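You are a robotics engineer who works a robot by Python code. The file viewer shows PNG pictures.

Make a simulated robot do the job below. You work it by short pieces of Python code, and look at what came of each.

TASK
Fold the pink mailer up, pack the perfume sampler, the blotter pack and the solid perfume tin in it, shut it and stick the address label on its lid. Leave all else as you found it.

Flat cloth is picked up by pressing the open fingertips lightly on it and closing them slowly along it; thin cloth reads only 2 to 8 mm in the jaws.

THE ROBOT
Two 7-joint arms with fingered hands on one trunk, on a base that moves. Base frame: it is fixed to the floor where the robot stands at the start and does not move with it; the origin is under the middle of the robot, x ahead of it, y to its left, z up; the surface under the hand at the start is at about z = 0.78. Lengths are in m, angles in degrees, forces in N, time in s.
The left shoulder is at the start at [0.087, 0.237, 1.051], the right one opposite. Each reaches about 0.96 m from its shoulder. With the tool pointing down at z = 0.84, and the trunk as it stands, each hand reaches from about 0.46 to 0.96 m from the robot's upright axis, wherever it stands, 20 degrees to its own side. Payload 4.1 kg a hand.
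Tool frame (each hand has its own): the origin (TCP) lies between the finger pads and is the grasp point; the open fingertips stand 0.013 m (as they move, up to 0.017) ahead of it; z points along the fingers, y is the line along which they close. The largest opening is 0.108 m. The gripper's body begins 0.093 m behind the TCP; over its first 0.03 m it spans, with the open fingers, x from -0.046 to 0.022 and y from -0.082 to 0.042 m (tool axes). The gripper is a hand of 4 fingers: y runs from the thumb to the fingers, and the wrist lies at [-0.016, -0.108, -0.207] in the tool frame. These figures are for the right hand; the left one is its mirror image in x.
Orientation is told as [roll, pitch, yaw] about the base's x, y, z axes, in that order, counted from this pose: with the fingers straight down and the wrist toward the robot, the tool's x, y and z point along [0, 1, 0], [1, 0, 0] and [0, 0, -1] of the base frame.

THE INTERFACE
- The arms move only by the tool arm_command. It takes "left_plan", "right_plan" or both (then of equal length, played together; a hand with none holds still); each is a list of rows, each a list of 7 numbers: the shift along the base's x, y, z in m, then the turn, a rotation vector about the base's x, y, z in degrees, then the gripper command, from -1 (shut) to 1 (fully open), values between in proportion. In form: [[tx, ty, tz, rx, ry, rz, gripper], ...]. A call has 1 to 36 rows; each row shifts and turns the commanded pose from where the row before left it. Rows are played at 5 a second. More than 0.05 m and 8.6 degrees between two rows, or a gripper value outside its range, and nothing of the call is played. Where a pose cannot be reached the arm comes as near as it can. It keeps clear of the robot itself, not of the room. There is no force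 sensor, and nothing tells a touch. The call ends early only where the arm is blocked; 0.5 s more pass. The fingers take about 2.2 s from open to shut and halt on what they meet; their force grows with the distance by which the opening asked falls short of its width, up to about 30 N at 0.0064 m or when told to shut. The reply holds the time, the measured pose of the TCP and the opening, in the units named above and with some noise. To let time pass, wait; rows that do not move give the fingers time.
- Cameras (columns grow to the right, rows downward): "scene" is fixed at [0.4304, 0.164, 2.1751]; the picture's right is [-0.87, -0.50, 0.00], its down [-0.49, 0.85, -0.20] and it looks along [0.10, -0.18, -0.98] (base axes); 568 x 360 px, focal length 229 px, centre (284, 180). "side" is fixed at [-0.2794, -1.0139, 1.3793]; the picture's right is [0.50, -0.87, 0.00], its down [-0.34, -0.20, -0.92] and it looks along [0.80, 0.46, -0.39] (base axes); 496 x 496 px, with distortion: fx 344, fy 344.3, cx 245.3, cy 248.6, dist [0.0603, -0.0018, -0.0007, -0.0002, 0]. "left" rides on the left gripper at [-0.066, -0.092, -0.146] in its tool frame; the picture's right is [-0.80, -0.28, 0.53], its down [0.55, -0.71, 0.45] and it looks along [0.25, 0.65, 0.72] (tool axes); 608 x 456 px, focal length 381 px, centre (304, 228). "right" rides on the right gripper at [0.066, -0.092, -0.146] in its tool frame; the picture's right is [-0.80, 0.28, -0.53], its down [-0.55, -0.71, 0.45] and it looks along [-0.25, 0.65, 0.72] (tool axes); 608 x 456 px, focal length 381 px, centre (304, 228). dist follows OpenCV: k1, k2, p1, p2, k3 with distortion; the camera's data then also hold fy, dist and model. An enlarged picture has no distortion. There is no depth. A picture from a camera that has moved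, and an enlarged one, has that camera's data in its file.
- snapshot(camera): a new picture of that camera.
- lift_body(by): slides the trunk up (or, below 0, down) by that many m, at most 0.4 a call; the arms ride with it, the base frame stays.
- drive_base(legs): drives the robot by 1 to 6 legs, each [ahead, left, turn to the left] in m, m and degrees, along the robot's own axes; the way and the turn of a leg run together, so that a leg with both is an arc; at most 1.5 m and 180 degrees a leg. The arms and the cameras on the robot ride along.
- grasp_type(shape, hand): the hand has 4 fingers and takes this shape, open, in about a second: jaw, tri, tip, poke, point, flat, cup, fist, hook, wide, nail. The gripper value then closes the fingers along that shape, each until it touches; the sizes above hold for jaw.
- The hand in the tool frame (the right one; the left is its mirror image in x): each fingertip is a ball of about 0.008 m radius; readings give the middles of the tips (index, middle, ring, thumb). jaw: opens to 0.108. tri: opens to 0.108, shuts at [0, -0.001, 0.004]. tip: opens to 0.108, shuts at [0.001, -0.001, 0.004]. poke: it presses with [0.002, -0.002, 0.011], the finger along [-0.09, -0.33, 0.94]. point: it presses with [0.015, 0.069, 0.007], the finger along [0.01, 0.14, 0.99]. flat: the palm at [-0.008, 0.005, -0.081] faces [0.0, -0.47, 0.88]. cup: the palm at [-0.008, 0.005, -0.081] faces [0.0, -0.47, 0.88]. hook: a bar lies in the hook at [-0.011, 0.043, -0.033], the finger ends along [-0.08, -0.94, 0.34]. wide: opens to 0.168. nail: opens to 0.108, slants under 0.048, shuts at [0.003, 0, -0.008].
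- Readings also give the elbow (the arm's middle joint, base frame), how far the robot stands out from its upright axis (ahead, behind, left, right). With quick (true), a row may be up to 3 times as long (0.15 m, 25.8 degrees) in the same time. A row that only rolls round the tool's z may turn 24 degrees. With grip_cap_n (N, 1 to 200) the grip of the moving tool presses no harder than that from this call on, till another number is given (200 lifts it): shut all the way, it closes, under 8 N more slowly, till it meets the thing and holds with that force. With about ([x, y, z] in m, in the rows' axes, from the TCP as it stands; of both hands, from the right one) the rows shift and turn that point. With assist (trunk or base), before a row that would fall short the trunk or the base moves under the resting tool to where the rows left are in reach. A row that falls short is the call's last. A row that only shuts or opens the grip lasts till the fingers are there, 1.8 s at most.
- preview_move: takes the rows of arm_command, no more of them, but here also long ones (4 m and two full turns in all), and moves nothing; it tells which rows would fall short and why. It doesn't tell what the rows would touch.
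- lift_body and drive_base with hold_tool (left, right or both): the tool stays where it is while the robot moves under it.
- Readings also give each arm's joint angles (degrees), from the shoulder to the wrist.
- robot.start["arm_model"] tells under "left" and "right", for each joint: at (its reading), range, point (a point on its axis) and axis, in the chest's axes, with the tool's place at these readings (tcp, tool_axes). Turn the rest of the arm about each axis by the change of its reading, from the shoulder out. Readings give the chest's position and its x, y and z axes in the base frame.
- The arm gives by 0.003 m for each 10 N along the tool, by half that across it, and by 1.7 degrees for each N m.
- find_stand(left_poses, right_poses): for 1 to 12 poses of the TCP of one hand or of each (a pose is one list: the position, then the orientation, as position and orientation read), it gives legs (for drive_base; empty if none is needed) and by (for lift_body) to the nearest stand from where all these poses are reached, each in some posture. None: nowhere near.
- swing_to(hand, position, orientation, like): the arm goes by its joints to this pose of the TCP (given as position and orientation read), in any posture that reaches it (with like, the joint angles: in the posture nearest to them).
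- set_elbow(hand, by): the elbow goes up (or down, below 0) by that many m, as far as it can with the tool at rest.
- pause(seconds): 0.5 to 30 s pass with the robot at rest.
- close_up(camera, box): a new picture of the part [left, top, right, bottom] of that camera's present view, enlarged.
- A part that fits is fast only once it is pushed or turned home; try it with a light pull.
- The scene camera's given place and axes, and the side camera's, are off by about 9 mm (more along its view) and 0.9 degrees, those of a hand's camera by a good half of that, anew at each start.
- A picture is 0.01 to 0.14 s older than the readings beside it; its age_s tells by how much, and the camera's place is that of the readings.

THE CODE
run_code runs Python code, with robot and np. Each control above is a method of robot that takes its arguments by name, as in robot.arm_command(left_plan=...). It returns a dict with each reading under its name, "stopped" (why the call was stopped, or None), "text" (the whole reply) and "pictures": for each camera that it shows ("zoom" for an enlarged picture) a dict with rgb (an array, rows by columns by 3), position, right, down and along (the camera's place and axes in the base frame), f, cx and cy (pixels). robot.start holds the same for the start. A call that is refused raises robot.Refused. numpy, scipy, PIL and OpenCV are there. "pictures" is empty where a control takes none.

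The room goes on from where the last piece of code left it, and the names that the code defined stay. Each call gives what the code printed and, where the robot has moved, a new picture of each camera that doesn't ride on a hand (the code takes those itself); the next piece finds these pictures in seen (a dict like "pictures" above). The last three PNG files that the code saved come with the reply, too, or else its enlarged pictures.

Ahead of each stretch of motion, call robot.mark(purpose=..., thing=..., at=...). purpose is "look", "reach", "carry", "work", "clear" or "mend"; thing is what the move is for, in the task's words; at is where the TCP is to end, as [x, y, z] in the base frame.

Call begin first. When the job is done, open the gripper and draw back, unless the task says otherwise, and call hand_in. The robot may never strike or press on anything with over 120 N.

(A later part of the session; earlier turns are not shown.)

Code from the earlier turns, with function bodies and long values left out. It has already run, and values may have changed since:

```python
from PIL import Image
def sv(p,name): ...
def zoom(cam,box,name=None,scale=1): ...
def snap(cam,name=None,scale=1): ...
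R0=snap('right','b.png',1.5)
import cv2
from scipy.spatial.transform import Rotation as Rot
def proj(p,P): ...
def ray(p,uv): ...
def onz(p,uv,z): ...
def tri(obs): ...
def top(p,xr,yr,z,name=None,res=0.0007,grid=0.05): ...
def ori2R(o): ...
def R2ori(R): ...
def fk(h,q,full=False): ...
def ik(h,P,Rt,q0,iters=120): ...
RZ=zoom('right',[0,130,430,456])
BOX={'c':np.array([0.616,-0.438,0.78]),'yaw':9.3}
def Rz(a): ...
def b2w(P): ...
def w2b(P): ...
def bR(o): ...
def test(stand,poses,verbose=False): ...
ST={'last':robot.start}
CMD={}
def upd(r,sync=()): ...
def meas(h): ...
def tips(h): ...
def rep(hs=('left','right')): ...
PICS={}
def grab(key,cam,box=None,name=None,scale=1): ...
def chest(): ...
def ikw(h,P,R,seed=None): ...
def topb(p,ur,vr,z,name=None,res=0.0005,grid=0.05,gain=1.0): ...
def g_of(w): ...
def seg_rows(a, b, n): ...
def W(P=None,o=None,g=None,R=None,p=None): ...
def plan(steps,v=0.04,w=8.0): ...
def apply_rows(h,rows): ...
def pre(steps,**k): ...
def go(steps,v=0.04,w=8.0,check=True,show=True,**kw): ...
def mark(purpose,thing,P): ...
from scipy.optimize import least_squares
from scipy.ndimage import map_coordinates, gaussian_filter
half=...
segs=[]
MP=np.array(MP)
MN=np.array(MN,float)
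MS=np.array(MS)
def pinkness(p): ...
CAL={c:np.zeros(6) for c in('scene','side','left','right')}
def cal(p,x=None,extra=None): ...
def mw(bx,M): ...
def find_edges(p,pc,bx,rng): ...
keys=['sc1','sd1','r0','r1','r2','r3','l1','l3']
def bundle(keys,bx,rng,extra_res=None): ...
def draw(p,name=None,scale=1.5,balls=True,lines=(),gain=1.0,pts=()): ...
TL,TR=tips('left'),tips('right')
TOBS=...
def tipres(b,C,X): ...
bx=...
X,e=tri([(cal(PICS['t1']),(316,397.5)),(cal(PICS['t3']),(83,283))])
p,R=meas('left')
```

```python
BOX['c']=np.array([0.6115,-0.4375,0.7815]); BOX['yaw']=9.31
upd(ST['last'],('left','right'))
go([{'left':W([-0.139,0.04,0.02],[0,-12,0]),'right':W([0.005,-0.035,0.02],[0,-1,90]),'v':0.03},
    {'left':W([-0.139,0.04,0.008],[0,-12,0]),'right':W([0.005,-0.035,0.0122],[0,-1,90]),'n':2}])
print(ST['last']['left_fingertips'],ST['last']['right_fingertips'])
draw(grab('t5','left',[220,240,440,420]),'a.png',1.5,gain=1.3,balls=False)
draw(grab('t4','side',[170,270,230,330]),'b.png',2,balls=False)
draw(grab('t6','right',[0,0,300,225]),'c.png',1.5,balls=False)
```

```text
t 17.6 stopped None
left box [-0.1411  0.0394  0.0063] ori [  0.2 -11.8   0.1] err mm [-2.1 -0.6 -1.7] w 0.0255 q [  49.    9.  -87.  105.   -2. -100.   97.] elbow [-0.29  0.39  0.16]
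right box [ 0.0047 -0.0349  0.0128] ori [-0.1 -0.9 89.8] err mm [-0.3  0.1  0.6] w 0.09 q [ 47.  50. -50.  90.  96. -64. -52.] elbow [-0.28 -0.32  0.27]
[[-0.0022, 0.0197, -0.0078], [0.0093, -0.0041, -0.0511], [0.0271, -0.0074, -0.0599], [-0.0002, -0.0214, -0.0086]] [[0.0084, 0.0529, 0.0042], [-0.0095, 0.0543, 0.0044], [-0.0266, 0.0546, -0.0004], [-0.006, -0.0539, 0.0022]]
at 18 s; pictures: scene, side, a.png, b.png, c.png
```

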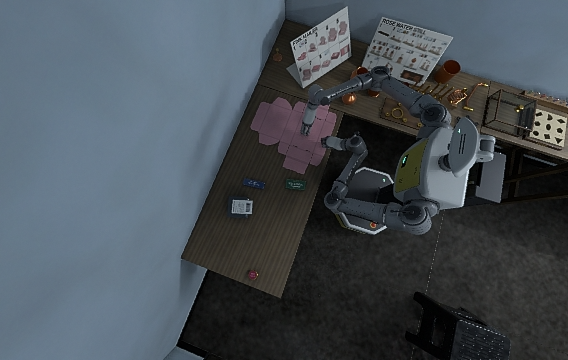

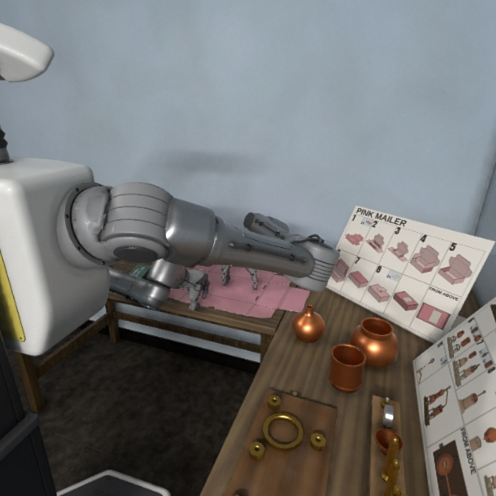

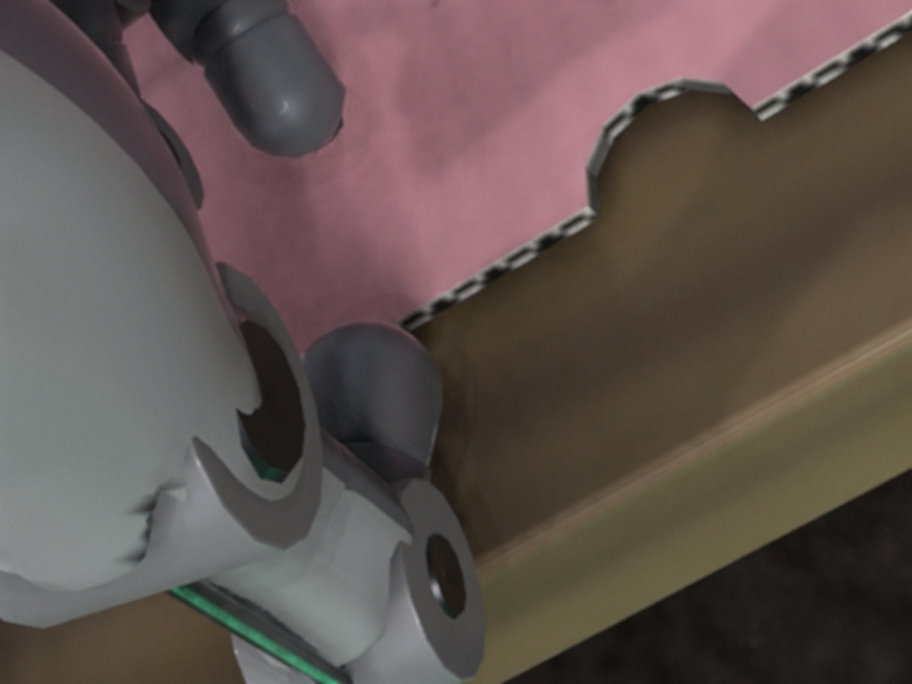

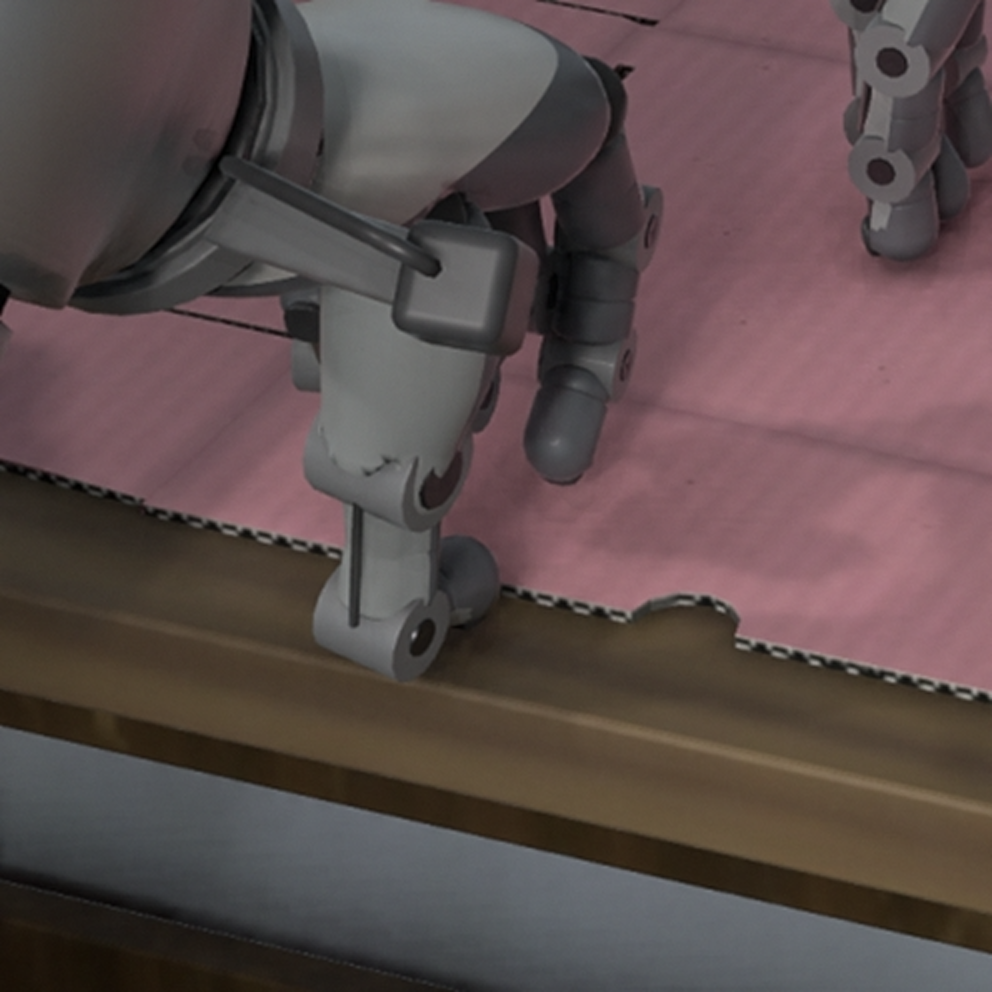

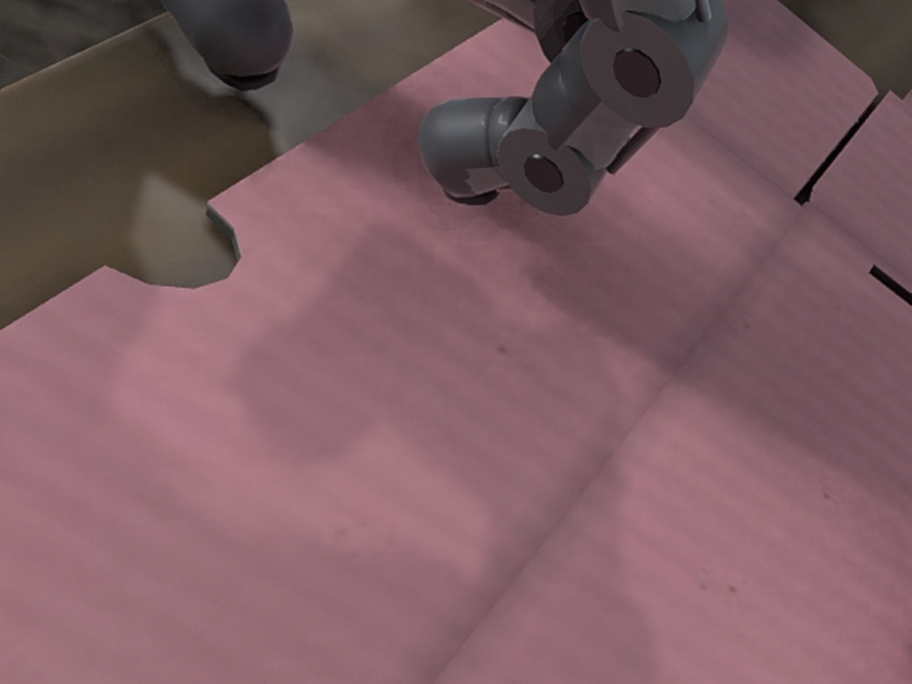

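```python
def nudge(h,d=(0,0,0),rot=None,g=None):
    w={'p':CMD[h]['p']+Rz(BOX['yaw'])@np.array(d,float)}
    if rot is not None: w['R']=Rot.from_rotvec(Rz(BOX['yaw'])@np.array(rot,float),degrees=True).as_matrix()@CMD[h]['R']
    if g is not None: w['g']=g
    return w
go([{'left':nudge('left',[0.003,0,-0.002]),'right':nudge('right',[0,0,-0.002])}])
print(ST['last']['left_fingertips'],ST['last']['right_fingertips'])
draw(grab('t6','right',[30,0,200,110]),'c.png',1.5,balls=True)
```

```text
t 18.3 stopped None
left box [-0.1379  0.0395  0.004 ] ori [  0.1 -11.7   0.2] err mm [-1.9 -0.5 -2. ] w 0.0255 q [ 49.   9. -86. 104.  -2. -99.  97.] elbow [-0.29  0.39  0.16]
right box [ 0.0049 -0.0353  0.0126] ori [-0.2 -0.9 89.8] err mm [-0.1 -0.3  2.4] w 0.0896 q [ 47.  50. -50.  90.  96. -64. -52.] elbow [-0.28 -0.31  0.27]
[[-0.0022, 0.0197, -0.0078], [0.0093, -0.0041, -0.0511], [0.0271, -0.0074, -0.0599], [-0.0002, -0.0214, -0.0086]] [[0.0084, 0.0529, 0.0042], [-0.0095, 0.0543, 0.0044], [-0.0266, 0.0546, -0.0004], [-0.0057, -0.0527, 0.0019]]
at 18 s; pictures: scene, side, c.png
```

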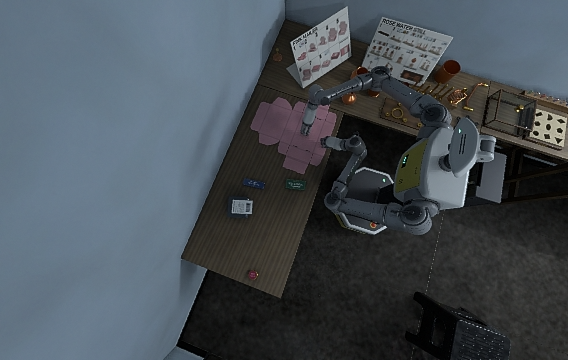

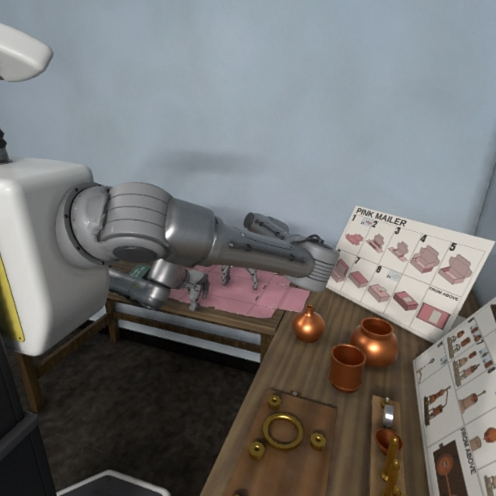

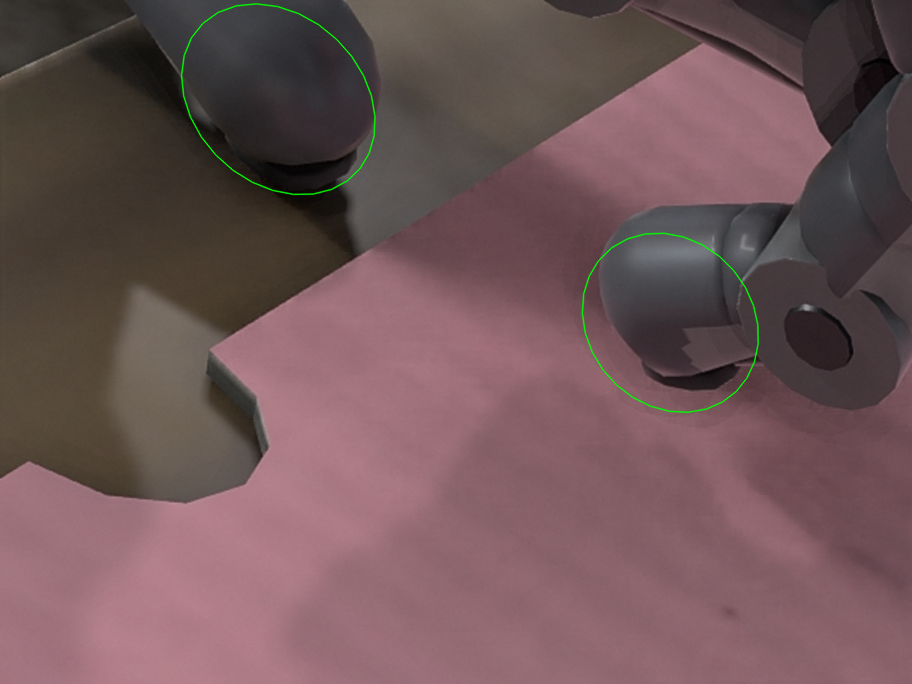

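```python
go([{'left':nudge('left',[0.002,0,-0.002])}])
print(ST['last']['left_fingertips'])
draw(grab('t6','right',[30,0,200,110]),'c.png',1.5,balls=False)
```

```text
t 19.0 stopped None
left box [-0.1354  0.0402  0.0034] ori [  0.1 -11.7   0.2] err mm [-1.4  0.2 -0.6] w 0.0256 q [ 49.   9. -86. 103.  -1. -98.  97.] elbow [-0.29  0.39  0.16]
[[-0.0022, 0.0197, -0.0078], [0.0093, -0.0041, -0.0511], [0.0271, -0.0074, -0.0599], [-0.0002, -0.0214, -0.0086]]
at 19 s; pictures: scene, side, c.png
```

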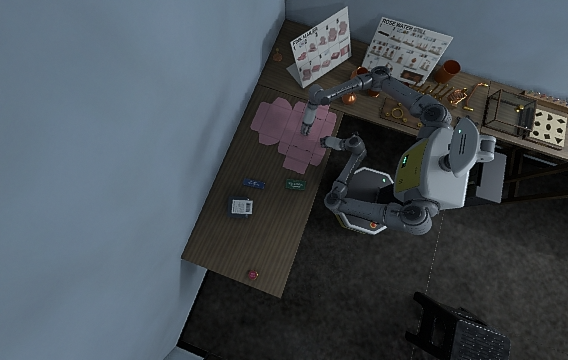

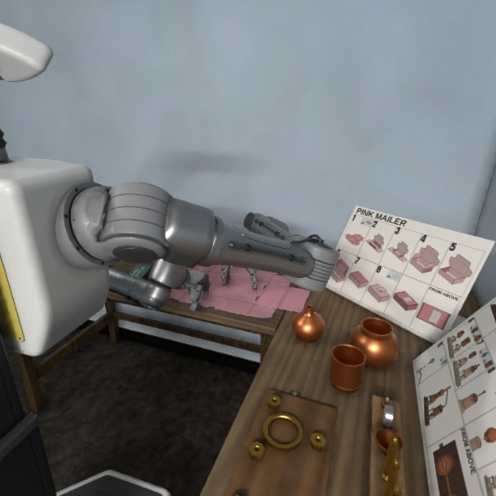

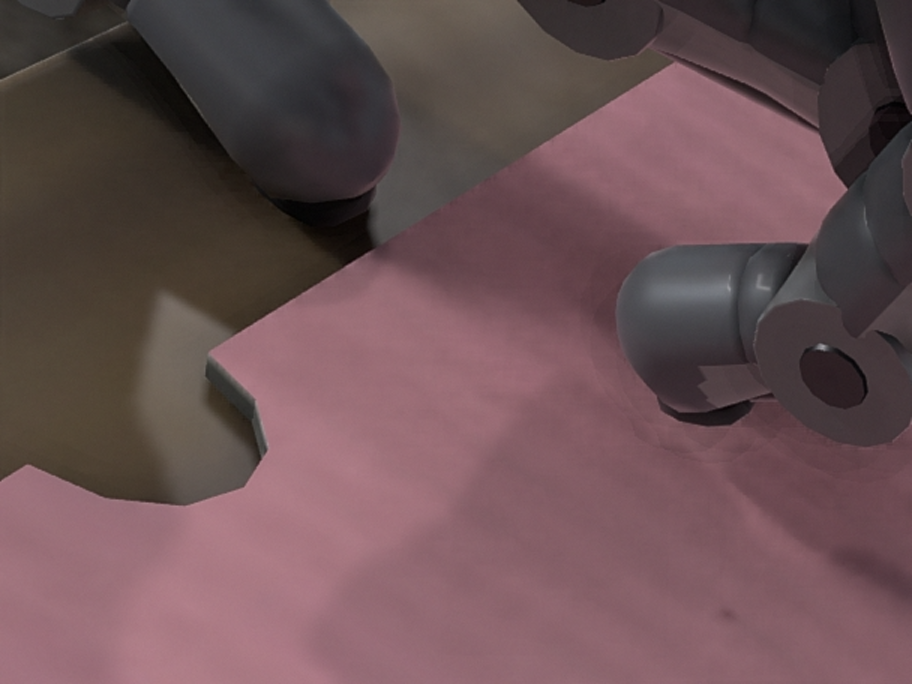

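```python
mark('work','pink mailer',[-0.115,0.04,0.05])
go([{'left':nudge('left',[0.0075,0,0.0003]),'n':3}])
print(ST['last']['left_fingertips'])
draw(grab('t6','right',[30,0,200,110]),'c.png',1.5,balls=False)
draw(grab('t5','left',[220,240,440,420]),'a.png',1.5,gain=1.3,balls=False)
```

```text
t 20.1 stopped None
left box [-0.1278  0.0396  0.0018] ori [  0.1 -11.6   0.2] err mm [-1.3 -0.4 -2.5] w 0.0279 q [ 49.   9. -86. 103.  -1. -98.  97.] elbow [-0.29  0.39  0.16]
[[-0.0022, 0.0197, -0.0078], [0.0093, -0.0041, -0.0511], [0.0271, -0.0074, -0.0599], [0.0004, -0.022, -0.0086]]
at 20 s; pictures: scene, side, c.png, a.png
```

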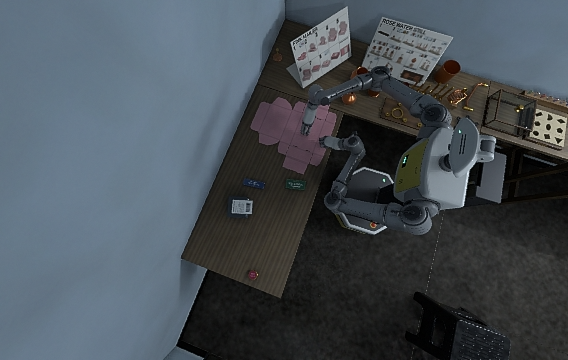

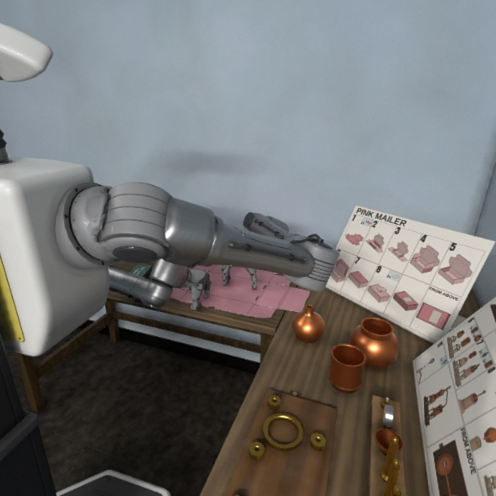

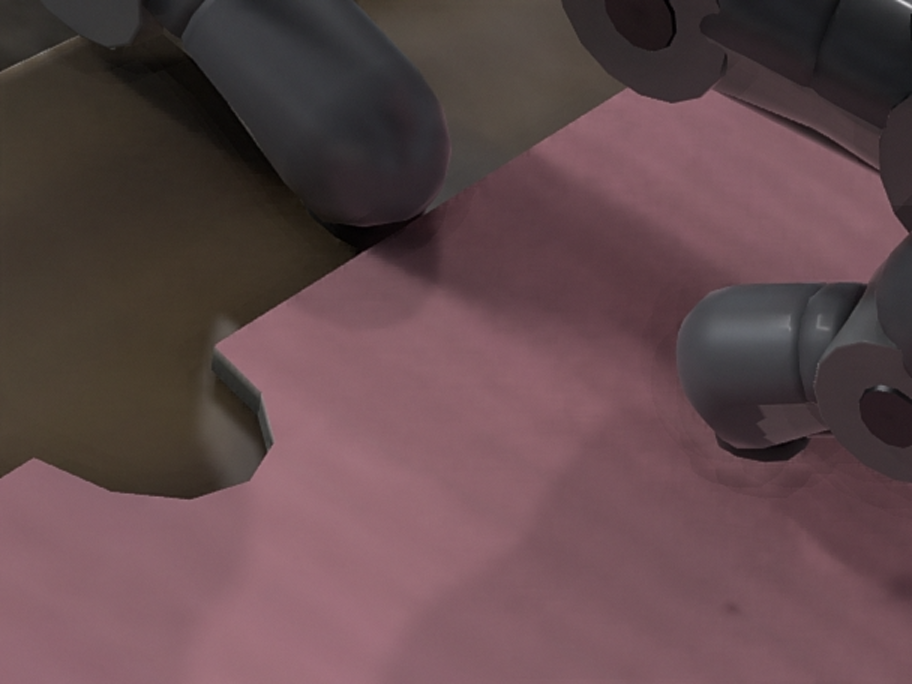

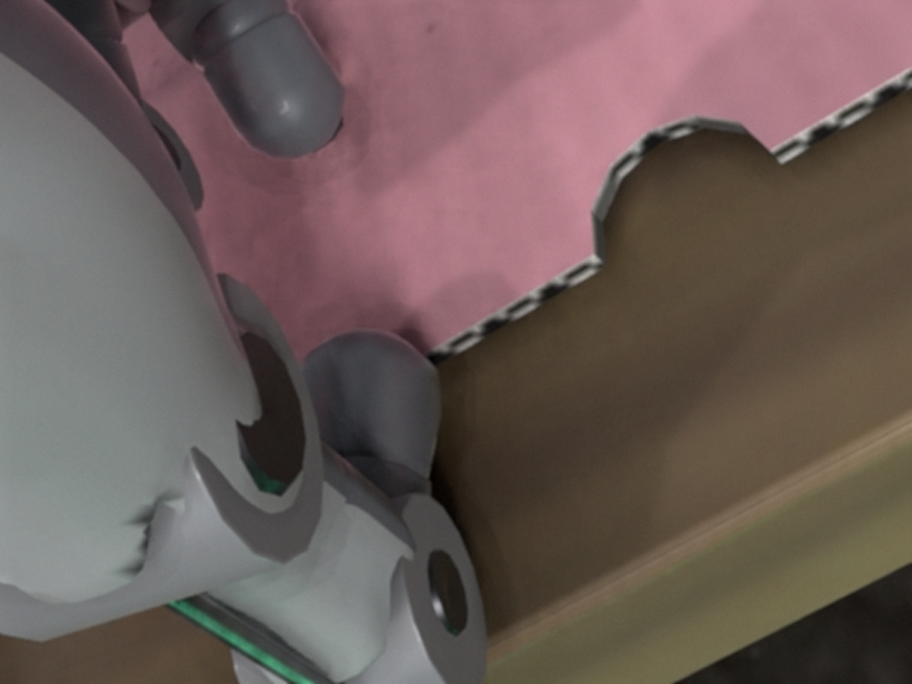

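```python
def arc(h,pivot,axis,angles,frac=1.0,contact=None,start=None,extra=None):
    # carry point `contact` (world, rides with the tool) round the pivot; the tool turns by frac of the angle
    c=start or CMD[h]; pv=b2w(pivot); ax=Rz(BOX['yaw'])@np.array(axis,float); out=[]
    ct=c['p'] if contact is None else contact
    for i,a in enumerate(angles):
        Ra=Rot.from_rotvec(ax*a,degrees=True).as_matrix(); Rf=Rot.from_rotvec(ax*a*frac,degrees=True).as_matrix()
        rr=ct-pv; rad=rr-ax*(rr@ax)
        if extra is not None: rr=rr-rad/np.linalg.norm(rad)*extra*(i+1)/len(angles)
        out.append({h:{'p':pv+Ra@rr+Rf@(c['p']-ct),'R':Rf@c['R']}})
    return out
off=meas('left')[0]-CMD['left']['p']
ct=b2w([-0.1478,0.04,0.0015])-off
go(arc('left',[-0.0765,0,0.0],[0,1,0],[4,9,14,19,25],0.6,ct,extra=0.0007))
print(ST['last']['left_fingertips'])
draw(grab('t6','right',[0,0,300,225]),'c.png',1.5,balls=False)
draw(grab('t5','left',[0,0,608,456]),'a.png',1.5,gain=1.3,balls=False)
```

```text
t 21.5 stopped None
left box [-0.118   0.0396  0.0255] ori [-0.   3.3 -0.2] err mm [ 0.2 -0.4 -2.5] w 0.0251 q [ 52.   9. -75. 103.  18. -99.  89.] elbow [-0.27  0.39  0.18]
[[-0.0022, 0.0197, -0.0078], [0.0093, -0.0041, -0.0511], [0.0271, -0.0074, -0.0599], [-0.0002, -0.0211, -0.0096]]
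at 22 s; pictures: scene, side, c.png, a.png
```

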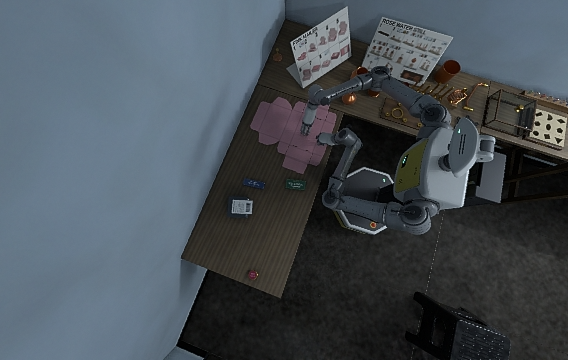

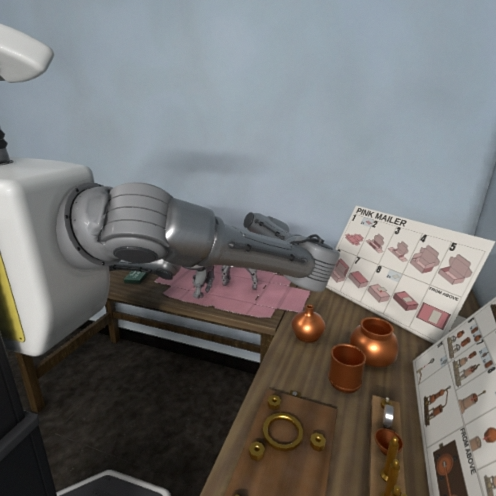

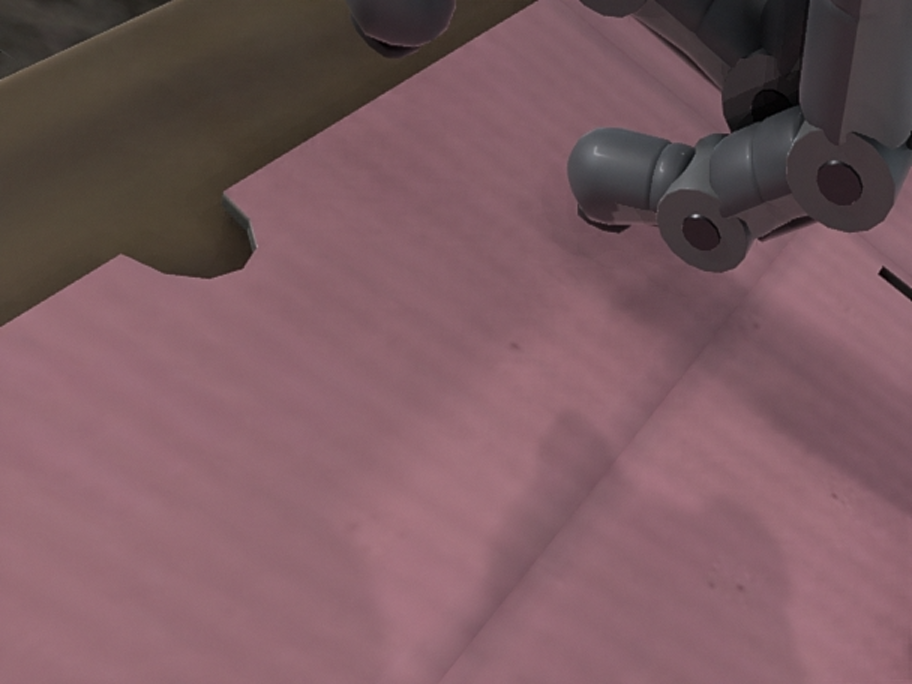

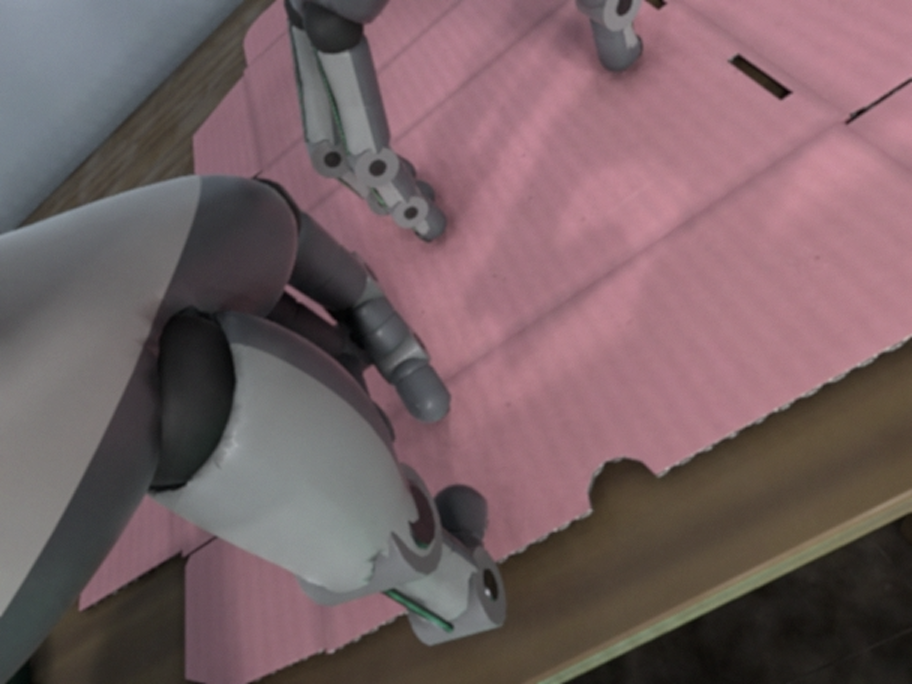

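```python
def tipres2(b,C,X): return np.r_[tipres(b,C,X),(b[2]-0.7832)/0.0002]
bx=bundle(keys,bx,0.003,tipres2)
BOX['c']=np.array([bx[0],bx[1],0.780]); BOX['yaw']=float(bx[3]); K=0.9945
def mir(P): return [(a,-b) for a,b in P][::-1]
notch=[(-0.1488+0.0105*np.sin(t),0.0105*np.cos(t)) for t in np.linspace(0,np.pi,7)]
PAN={'floor':(None,None,None,[(-0.077,0.120),(0.077,0.120),(0.077,-0.120),(-0.077,-0.120)]),
 'front':('floor',(-0.077,0),(0,1),[(-0.077,0.119),(-0.1488,0.119)]+notch+[(-0.1488,-0.119),(-0.077,-0.119)]),
 'back':('floor',(0.077,0),(0,-1),[(0.077,0.119),(0.1492,0.119),(0.1492,-0.119),(0.077,-0.119)]),
 'lid':('back',(0.1492,0),(0,-1),[(0.1492,0.1112),(0.2993,0.1112),(0.2993,-0.1112),(0.1492,-0.1112)]),
 'tuck':('lid',(0.2993,0),(0,-1),[(0.2993,0.106),(0.347,0.106),(0.359,0.100),(0.3648,0.088),(0.3648,-0.088),(0.359,-0.100),(0.347,-0.106),(0.2993,-0.106)])}
for sd,sg in(('L',1),('R',-1)):
    f=lambda P:[(a,b*sg) for a,b in P]
    PAN['fe'+sd]=('front',(0,0.119*sg),(sg,0),f([(-0.0805,0.119),(-0.0805,0.189),(-0.083,0.1918),(-0.131,0.1918),(-0.1436,0.167),(-0.1468,0.119)]))
    PAN['be'+sd]=('back',(0,0.119*sg),(sg,0),f([(0.0805,0.119),(0.0805,0.189),(0.083,0.1918),(0.131,0.1918),(0.1436,0.167),(0.1468,0.119)]))
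    PAN['side'+sd]=('floor',(0,0.120*sg),(sg,0),f([(-0.0785,0.120),(-0.0785,0.1935),(0.0785,0.1935),(0.0785,0.120)]))
    PAN['spine'+sd]=('side'+sd,(0,0.1935*sg),(sg,0),f([(-0.0745,0.1935),(-0.0742,0.201),(0.0742,0.201),(0.0745,0.1935)]))
    PAN['in'+sd]=('spine'+sd,(0,0.201*sg),(sg,0),f([(-0.0742,0.201),(-0.0716,0.2703),(-0.056,0.2703),(-0.055,0.274),(-0.027,0.274),(-0.026,0.2703),(0.026,0.2703),(0.027,0.274),(0.055,0.274),(0.056,0.2703),(0.0716,0.2703),(0.0742,0.201)]))
    PAN['dust'+sd]=('lid',(0,0.1112*sg),(sg,0),f([(0.1515,0.1112),(0.155,0.123),(0.165,0.139),(0.18,0.152),(0.216,0.1732),(0.2705,0.1732),(0.2925,0.1112)]))
ANG={k:0.0 for k in PAN}; HZ={'z':0.0015}
def panT(k,A):
    par,pt,ax,_=PAN[k]
    if par is None: return np.eye(3),np.zeros(3)
    Rp,tp=panT(par,A); Ri=Rot.from_rotvec(np.array([ax[0],ax[1],0.])*A[k],degrees=True).as_matrix(); p=np.array([pt[0]*K,pt[1]*K,HZ['z']])
    return Rp@Ri,tp+Rp@(p-Ri@p)
def pan(k,uv,z=0.003,A=None):
    R,t=panT(k,A or ANG); uv=np.atleast_2d(np.array(uv,float))
    return np.c_[uv*K,np.full(len(uv),z)]@R.T+t
def wire(A=None,ks=None,z=0.003):
    L=[b2w(pan(k,PAN[k][3]+PAN[k][3][:1],z,A)) for k in (ks or PAN)]
    if not ks or 'floor' in ks:
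      for su in(1,-1):
        for s2 in(1,-1): L.append(b2w(pan('floor',[(0.041*su+a,0.1155*s2+b) for a,b in[(-.016,-.0022),(.016,-.0022),(.016,.0022),(-.016,.0022),(-.016,-.0022)]])))
    return L
draw(grab('a','right',[0,0,608,456]),'a.png',1.5,lines=wire(),balls=False)
draw(grab('b','left',[0,0,608,456]),'b.png',1.5,lines=wire(),balls=False,gain=1.3)
draw(grab('c','side',[160,250,290,330]),'c.png',2,lines=wire(),balls=False)
```

```text
0.003 [ 0.6121 -0.4371  0.7834  9.2981  0.9946] [0.0004 0.0003 0.0002 0.1042 0.0014] {'sc1': 227, 'sd1': 215, 'r0': 110, 'r1': 139, 'r2': 102, 'r3': 82, 'l1': 24, 'l3': 83} 67.8
at 22 s; pictures: a.png, b.png, c.png
```

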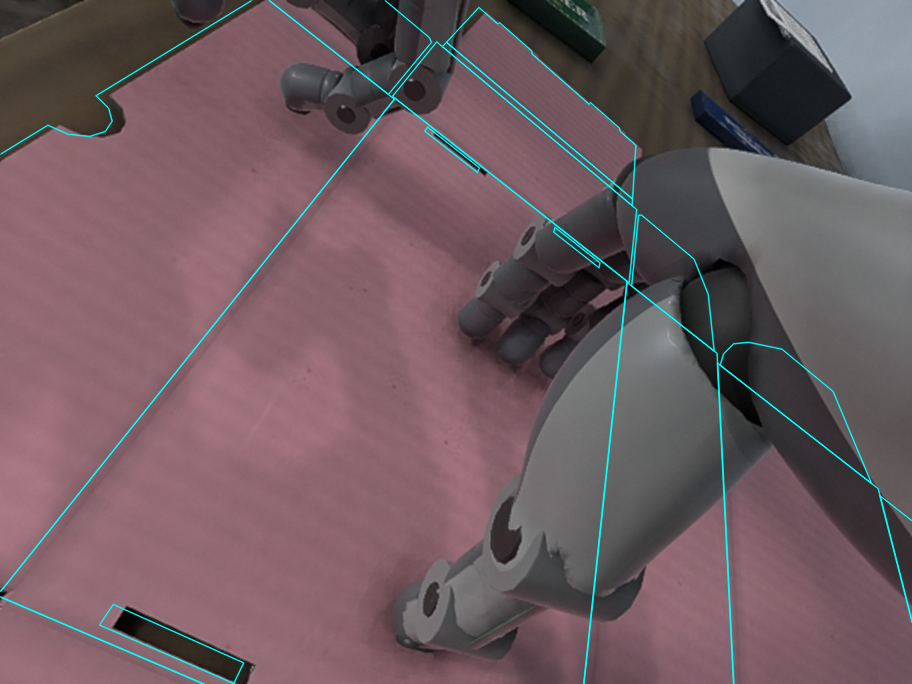

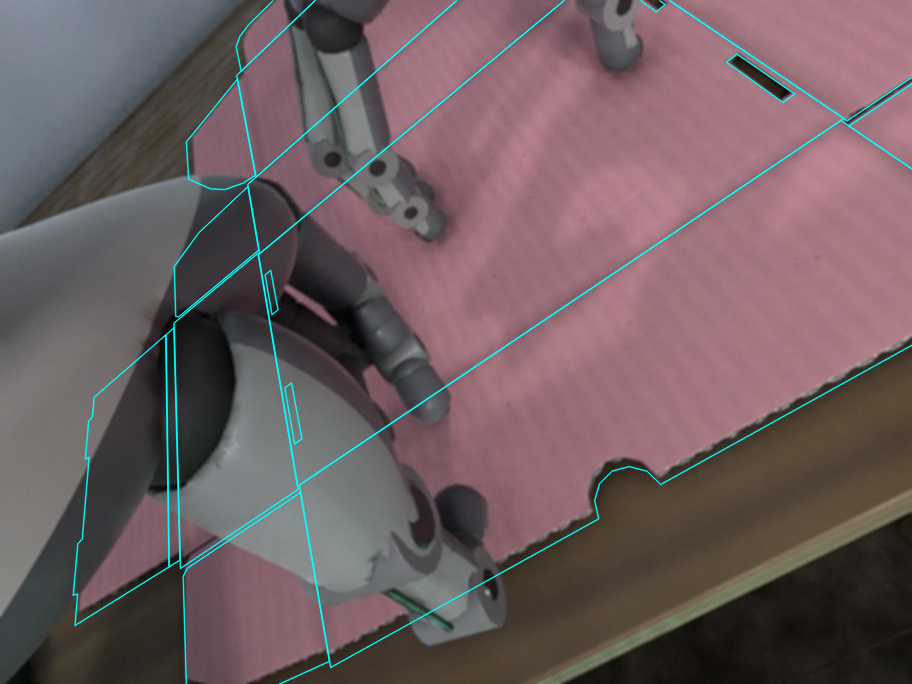

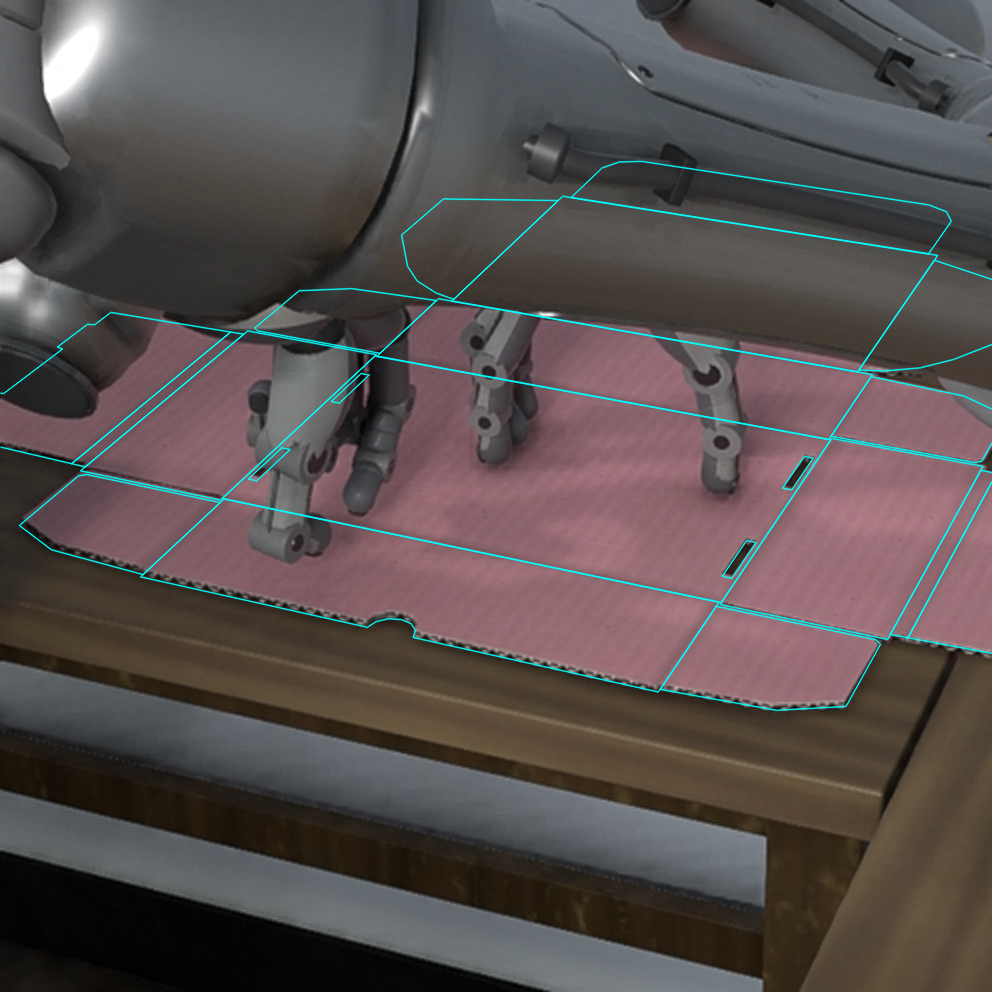

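```python
r=robot.snapshot(camera='left'); print(r.keys()); print(r['text'][:600])
ps=[]
for i in range(8):
    r=robot.snapshot(camera='left'); ps.append(r['pictures']['left']['position'])
print(np.array(ps))
```

```text
dict_keys(['stopped', 'text', 'taken', 'pictures'])
taken
[[ 0.4161 -0.4956  0.9577]
 [ 0.4161 -0.4956  0.9577]
 [ 0.4161 -0.4956  0.9577]
 [ 0.4161 -0.4956  0.9577]
 [ 0.4161 -0.4956  0.9577]
 [ 0.4161 -0.4956  0.9577]
 [ 0.4161 -0.4956  0.9577]
 [ 0.4161 -0.4956  0.9577]]
at 22 s; pictures: none, as the robot has not moved
```

```python
print({k:v for k,v in PICS['a'].items() if k in('f','cx','cy')})
pc=cal(PICS['a']); f=381.2*608/170
P0=b2w([-0.1379+0.035,0.03,0.025])
def pj(P): 
    d=P-pc['position']; z=d@pc['along']; return np.array([d@pc['right']/z,d@pc['down']/z])*f*1.5
J=np.stack([pj(P0+Rz(9.3)@[0.001,0,0])-pj(P0),pj(P0+np.array([0,0,0.001]))-pj(P0)],1); print(J, pj(P0+Rz(9.3)@[0,0.001,0])-pj(P0))
for d in([15,39],[53-4,39+4]): print(np.linalg.solve(J,d))
```

```text
{'f': 381.2, 'cx': 304.0, 'cy': 228.0}
[[ 9.3977  3.3207]
 [ 6.8944 -8.0092]] [ 5.0958 -4.5982]
[ 2.5432 -2.6802]
[ 5.4526 -0.6752]
at 22 s; pictures: none, as the robot has not moved
```

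```python
def fitpts(obs,free=(),pose=True,A=None,setit=True,sig=0.0015):
    # obs: (pic, panel, (u,v) of the pattern, z in the card, pixel in the shown picture, scale)
    A=dict(A or ANG); c0=BOX['c'].copy(); y0=BOX['yaw']
    def res(x):
        B=dict(A); B.update({k:x[3+i] for i,k in enumerate(free)}); out=[]
        for p,k,uv,z,px,sc in obs:
            pc=cal(PICS[p] if isinstance(p,str) else p); Pb=pan(k,uv,z,B)[0]
            Pw=c0+np.r_[x[:2],0]+Rz(y0+x[2])@Pb; d=(Pw-pc['position'])@pc['along']
            out+=list((proj(pc,Pw)-np.array(px)/sc)*d/pc['f']/0.001)
        wp=0.02 if pose else 100
        out+=list(x[:2]/0.001*wp)+[x[2]*wp]+[(x[3+i]-A[k])*0.002 for i,k in enumerate(free)]
        return np.array(out)
    sol=least_squares(res,np.r_[0,0,0,[A[k] for k in free]],x_scale=np.r_[0.001,0.001,0.3,np.ones(len(free))]); x=sol.x
    print('shift mm (u,v)',np.round(Rz(-y0)@np.r_[x[:2],0]*1000,1)[:2],'yaw',round(x[2],2),{k:round(x[3+i],1) for i,k in enumerate(free)},'res mm',np.round(sol.fun[:2*len(obs)],1))
    if setit:
        BOX['c']=c0+np.r_[x[:2],0]; BOX['yaw']=y0+x[2]; ANG.update({k:float(x[3+i]) for i,k in enumerate(free)})
def flatfit(pics,segmask=None,rng=0.004,setit=True):
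    b0=np.array([BOX['c'][0],BOX['c'][1],0.7834,BOX['yaw'],K])
    for it in range(2):
        D=[]
        for p in pics:
            pc=cal(p); E=find_edges(p,pc,b0,rng if it==0 else 0.003)
            if len(E)==0: continue
            for i,u_,v_ in E:
                i=int(i)
                if segmask is None or segmask(MP[i]): D.append((i,onz(pc,(u_,v_),0.7834)))
        idx=np.array([d[0] for d in D]); Pw=np.array([d[1] for d in D])
        f=lambda x:((((Pw-np.r_[x[:2],0])@Rz(x[2]))[:,:2]/K-MP[idx])*MN[idx]).sum(1)*1000
        sol=least_squares(f,b0[[0,1,3]],loss='cauchy',f_scale=0.6,x_scale=[0.001,0.001,0.2]); b0[[0,1,3]]=sol.x
    print('n',len(idx),'shift mm',np.round(w2b(np.r_[b0[:2],0.78])[:2]*1000,1),'dyaw',round(b0[3]-BOX['yaw'],2),'med',np.round(np.median(np.abs(sol.fun)),2))
    if setit: BOX['c']=np.r_[b0[:2],0.78]; BOX['yaw']=float(b0[3])
flatfit([grab('s','scene',[238,90,368,178]),grab('d','side',[155,205,315,365])],lambda m:m[0]>-0.078)
fitpts([('a','front',(-0.1488,0.0105),0.003,(110,95),1.5),('b','front',(-0.1488,0.0105),0.003,(590,510),1.5),('b','front',(-0.1488,-0.0105),0.003,(659,474),1.5)],['front'],pose=False)
```

```text
n 240 shift mm [ 1.8 -0.1] dyaw -0.45 med 0.21
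shift mm (u,v) [ 0. -0.] yaw 0.0 {'front': np.float64(1.7)} res mm [-1.7 -0.5  0.1  0.9 -1.9  1.5]
at 22 s; pictures: 082_zoom.png, 083_zoom.png
```

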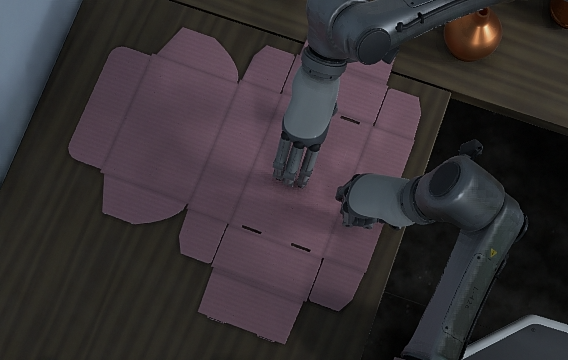

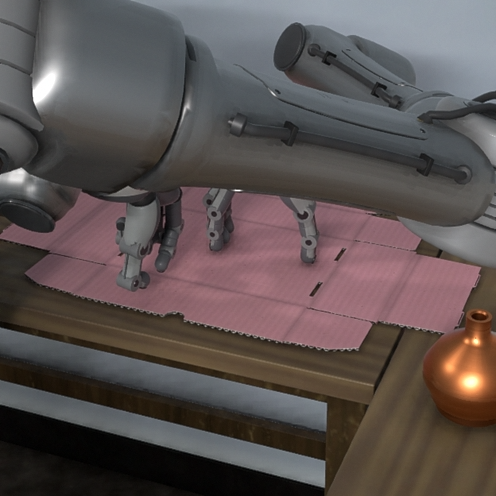

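```python
upd(ST['last'],('left',))
def tcp_for(h,i,Pb,R):  # TCP that puts fingertip i at box point Pb
    return b2w(Pb)-R@np.array(ST['last'][h+'_fingertips'][i])
Rl=bR([0,-10,0])
mark('mend','pink mailer',[-0.125,0.03,0.02])
go([{'left':W(p=tcp_for('left',3,[-0.160,0.03,0.016],Rl),R=Rl),'right':nudge('right',[0,0,-0.0015]),'v':0.015},
    {'left':W(p=tcp_for('left',3,[-0.158,0.03,0.009],Rl))}])
print(w2b(tips('left')[3]),ST['last']['left_fingertips'][3])
draw(grab('t6','right',[0,0,200,150]),'a.png',1.5,balls=False)
```

```text
t 22.5 stopped None
left box [-0.1372  0.031   0.0031] ori [ -0.1 -10.1   0.3] err mm [-1.7  0.8 -0.1] w 0.0257 q [ 50.   8. -86. 102.   1. -98.  97.] elbow [-0.29  0.38  0.16]
right box [ 0.0039 -0.0336  0.0141] ori [-0.2 -0.7 90.2] err mm [1.1 1.5 3.9] w 0.0861 q [ 47.  50. -50.  90.  96. -64. -52.] elbow [-0.28 -0.32  0.27]
[-0.1597  0.0307  0.0089] [-0.0002, -0.0211, -0.0096]
at 22 s; pictures: scene, side, a.png
```

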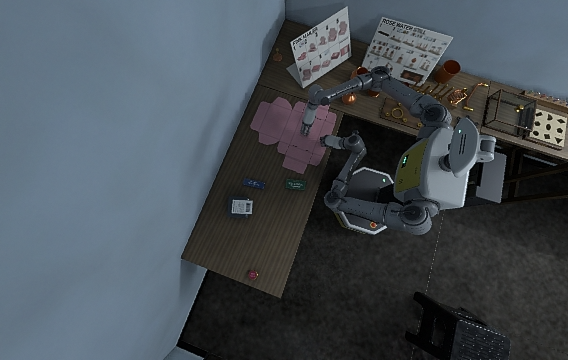

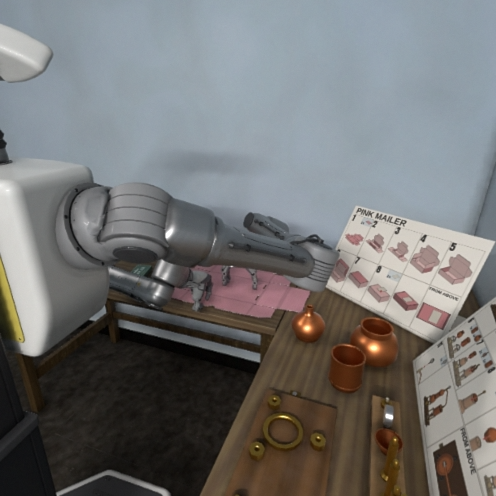

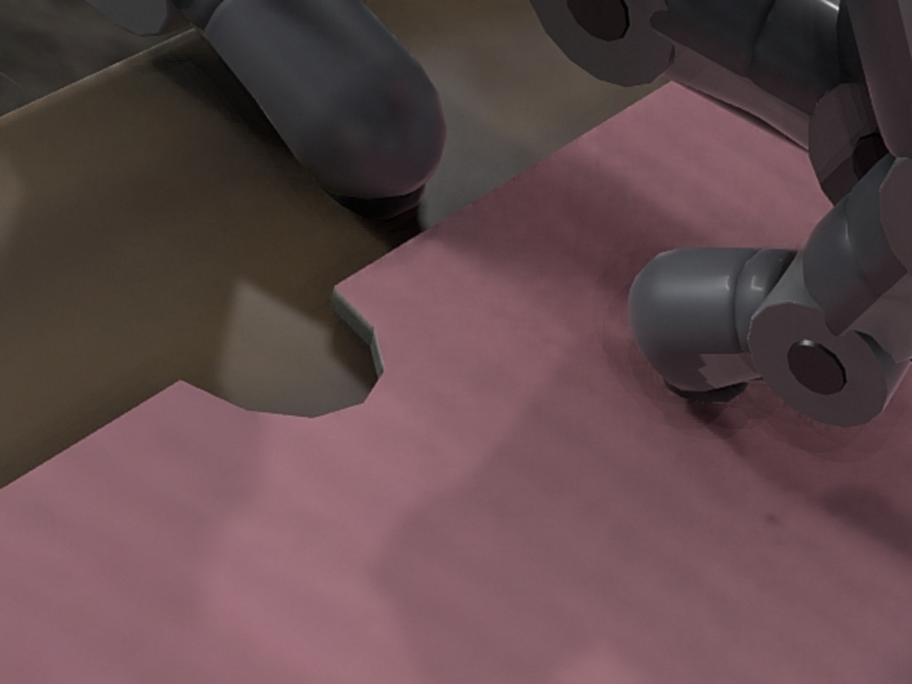

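```python
mark('work','pink mailer',[-0.11,0.03,0.05])
go([{'left':nudge('left',[0.0068,0,0.0007],rot=[0,-2,0]),'n':2}])
print(w2b(tips('left')[3]),ST['last']['left_fingertips'][3])
draw(grab('t6','right',[0,0,200,150]),'a.png',1.5,balls=False)
off=meas('left')[0]-CMD['left']['p']
go(arc('left',[-0.0766,0,0.0015],[0,1,0],[3,6.5,10],0,b2w([-0.148,0.03,0.004])-off,extra=0.0005))
print(w2b(tips('left')[3]),ST['last']['left_fingertips'][3])
draw(grab('t6','right',[0,0,200,150]),'b.png',1.5,balls=False)
draw(grab('t4','side',[170,270,230,330]),'c.png',2,balls=False)
```

```text
t 23.2 stopped None
left box [-0.1293  0.0311  0.0046] ori [ -0.3 -12.    0.3] err mm [-0.6  0.9  0.7] w 0.0269 q [ 50.   8. -86. 102.  -1. -97.  97.] elbow [-0.29  0.38  0.16]
[-0.1527  0.0313  0.0084] [0.0002, -0.0221, -0.0086]
t 24.2 stopped None
left box [-0.1271  0.0306  0.0161] ori [ -0.1 -12.3   0.2] err mm [-0.2  0.4  0. ] w 0.0245 q [ 50.   8. -85. 103.  -0. -98.  96.] elbow [-0.29  0.38  0.17]
[-0.1478  0.031   0.0208] [0.0004, -0.0193, -0.009]
at 24 s; pictures: scene, side, a.png, b.png, c.png
```

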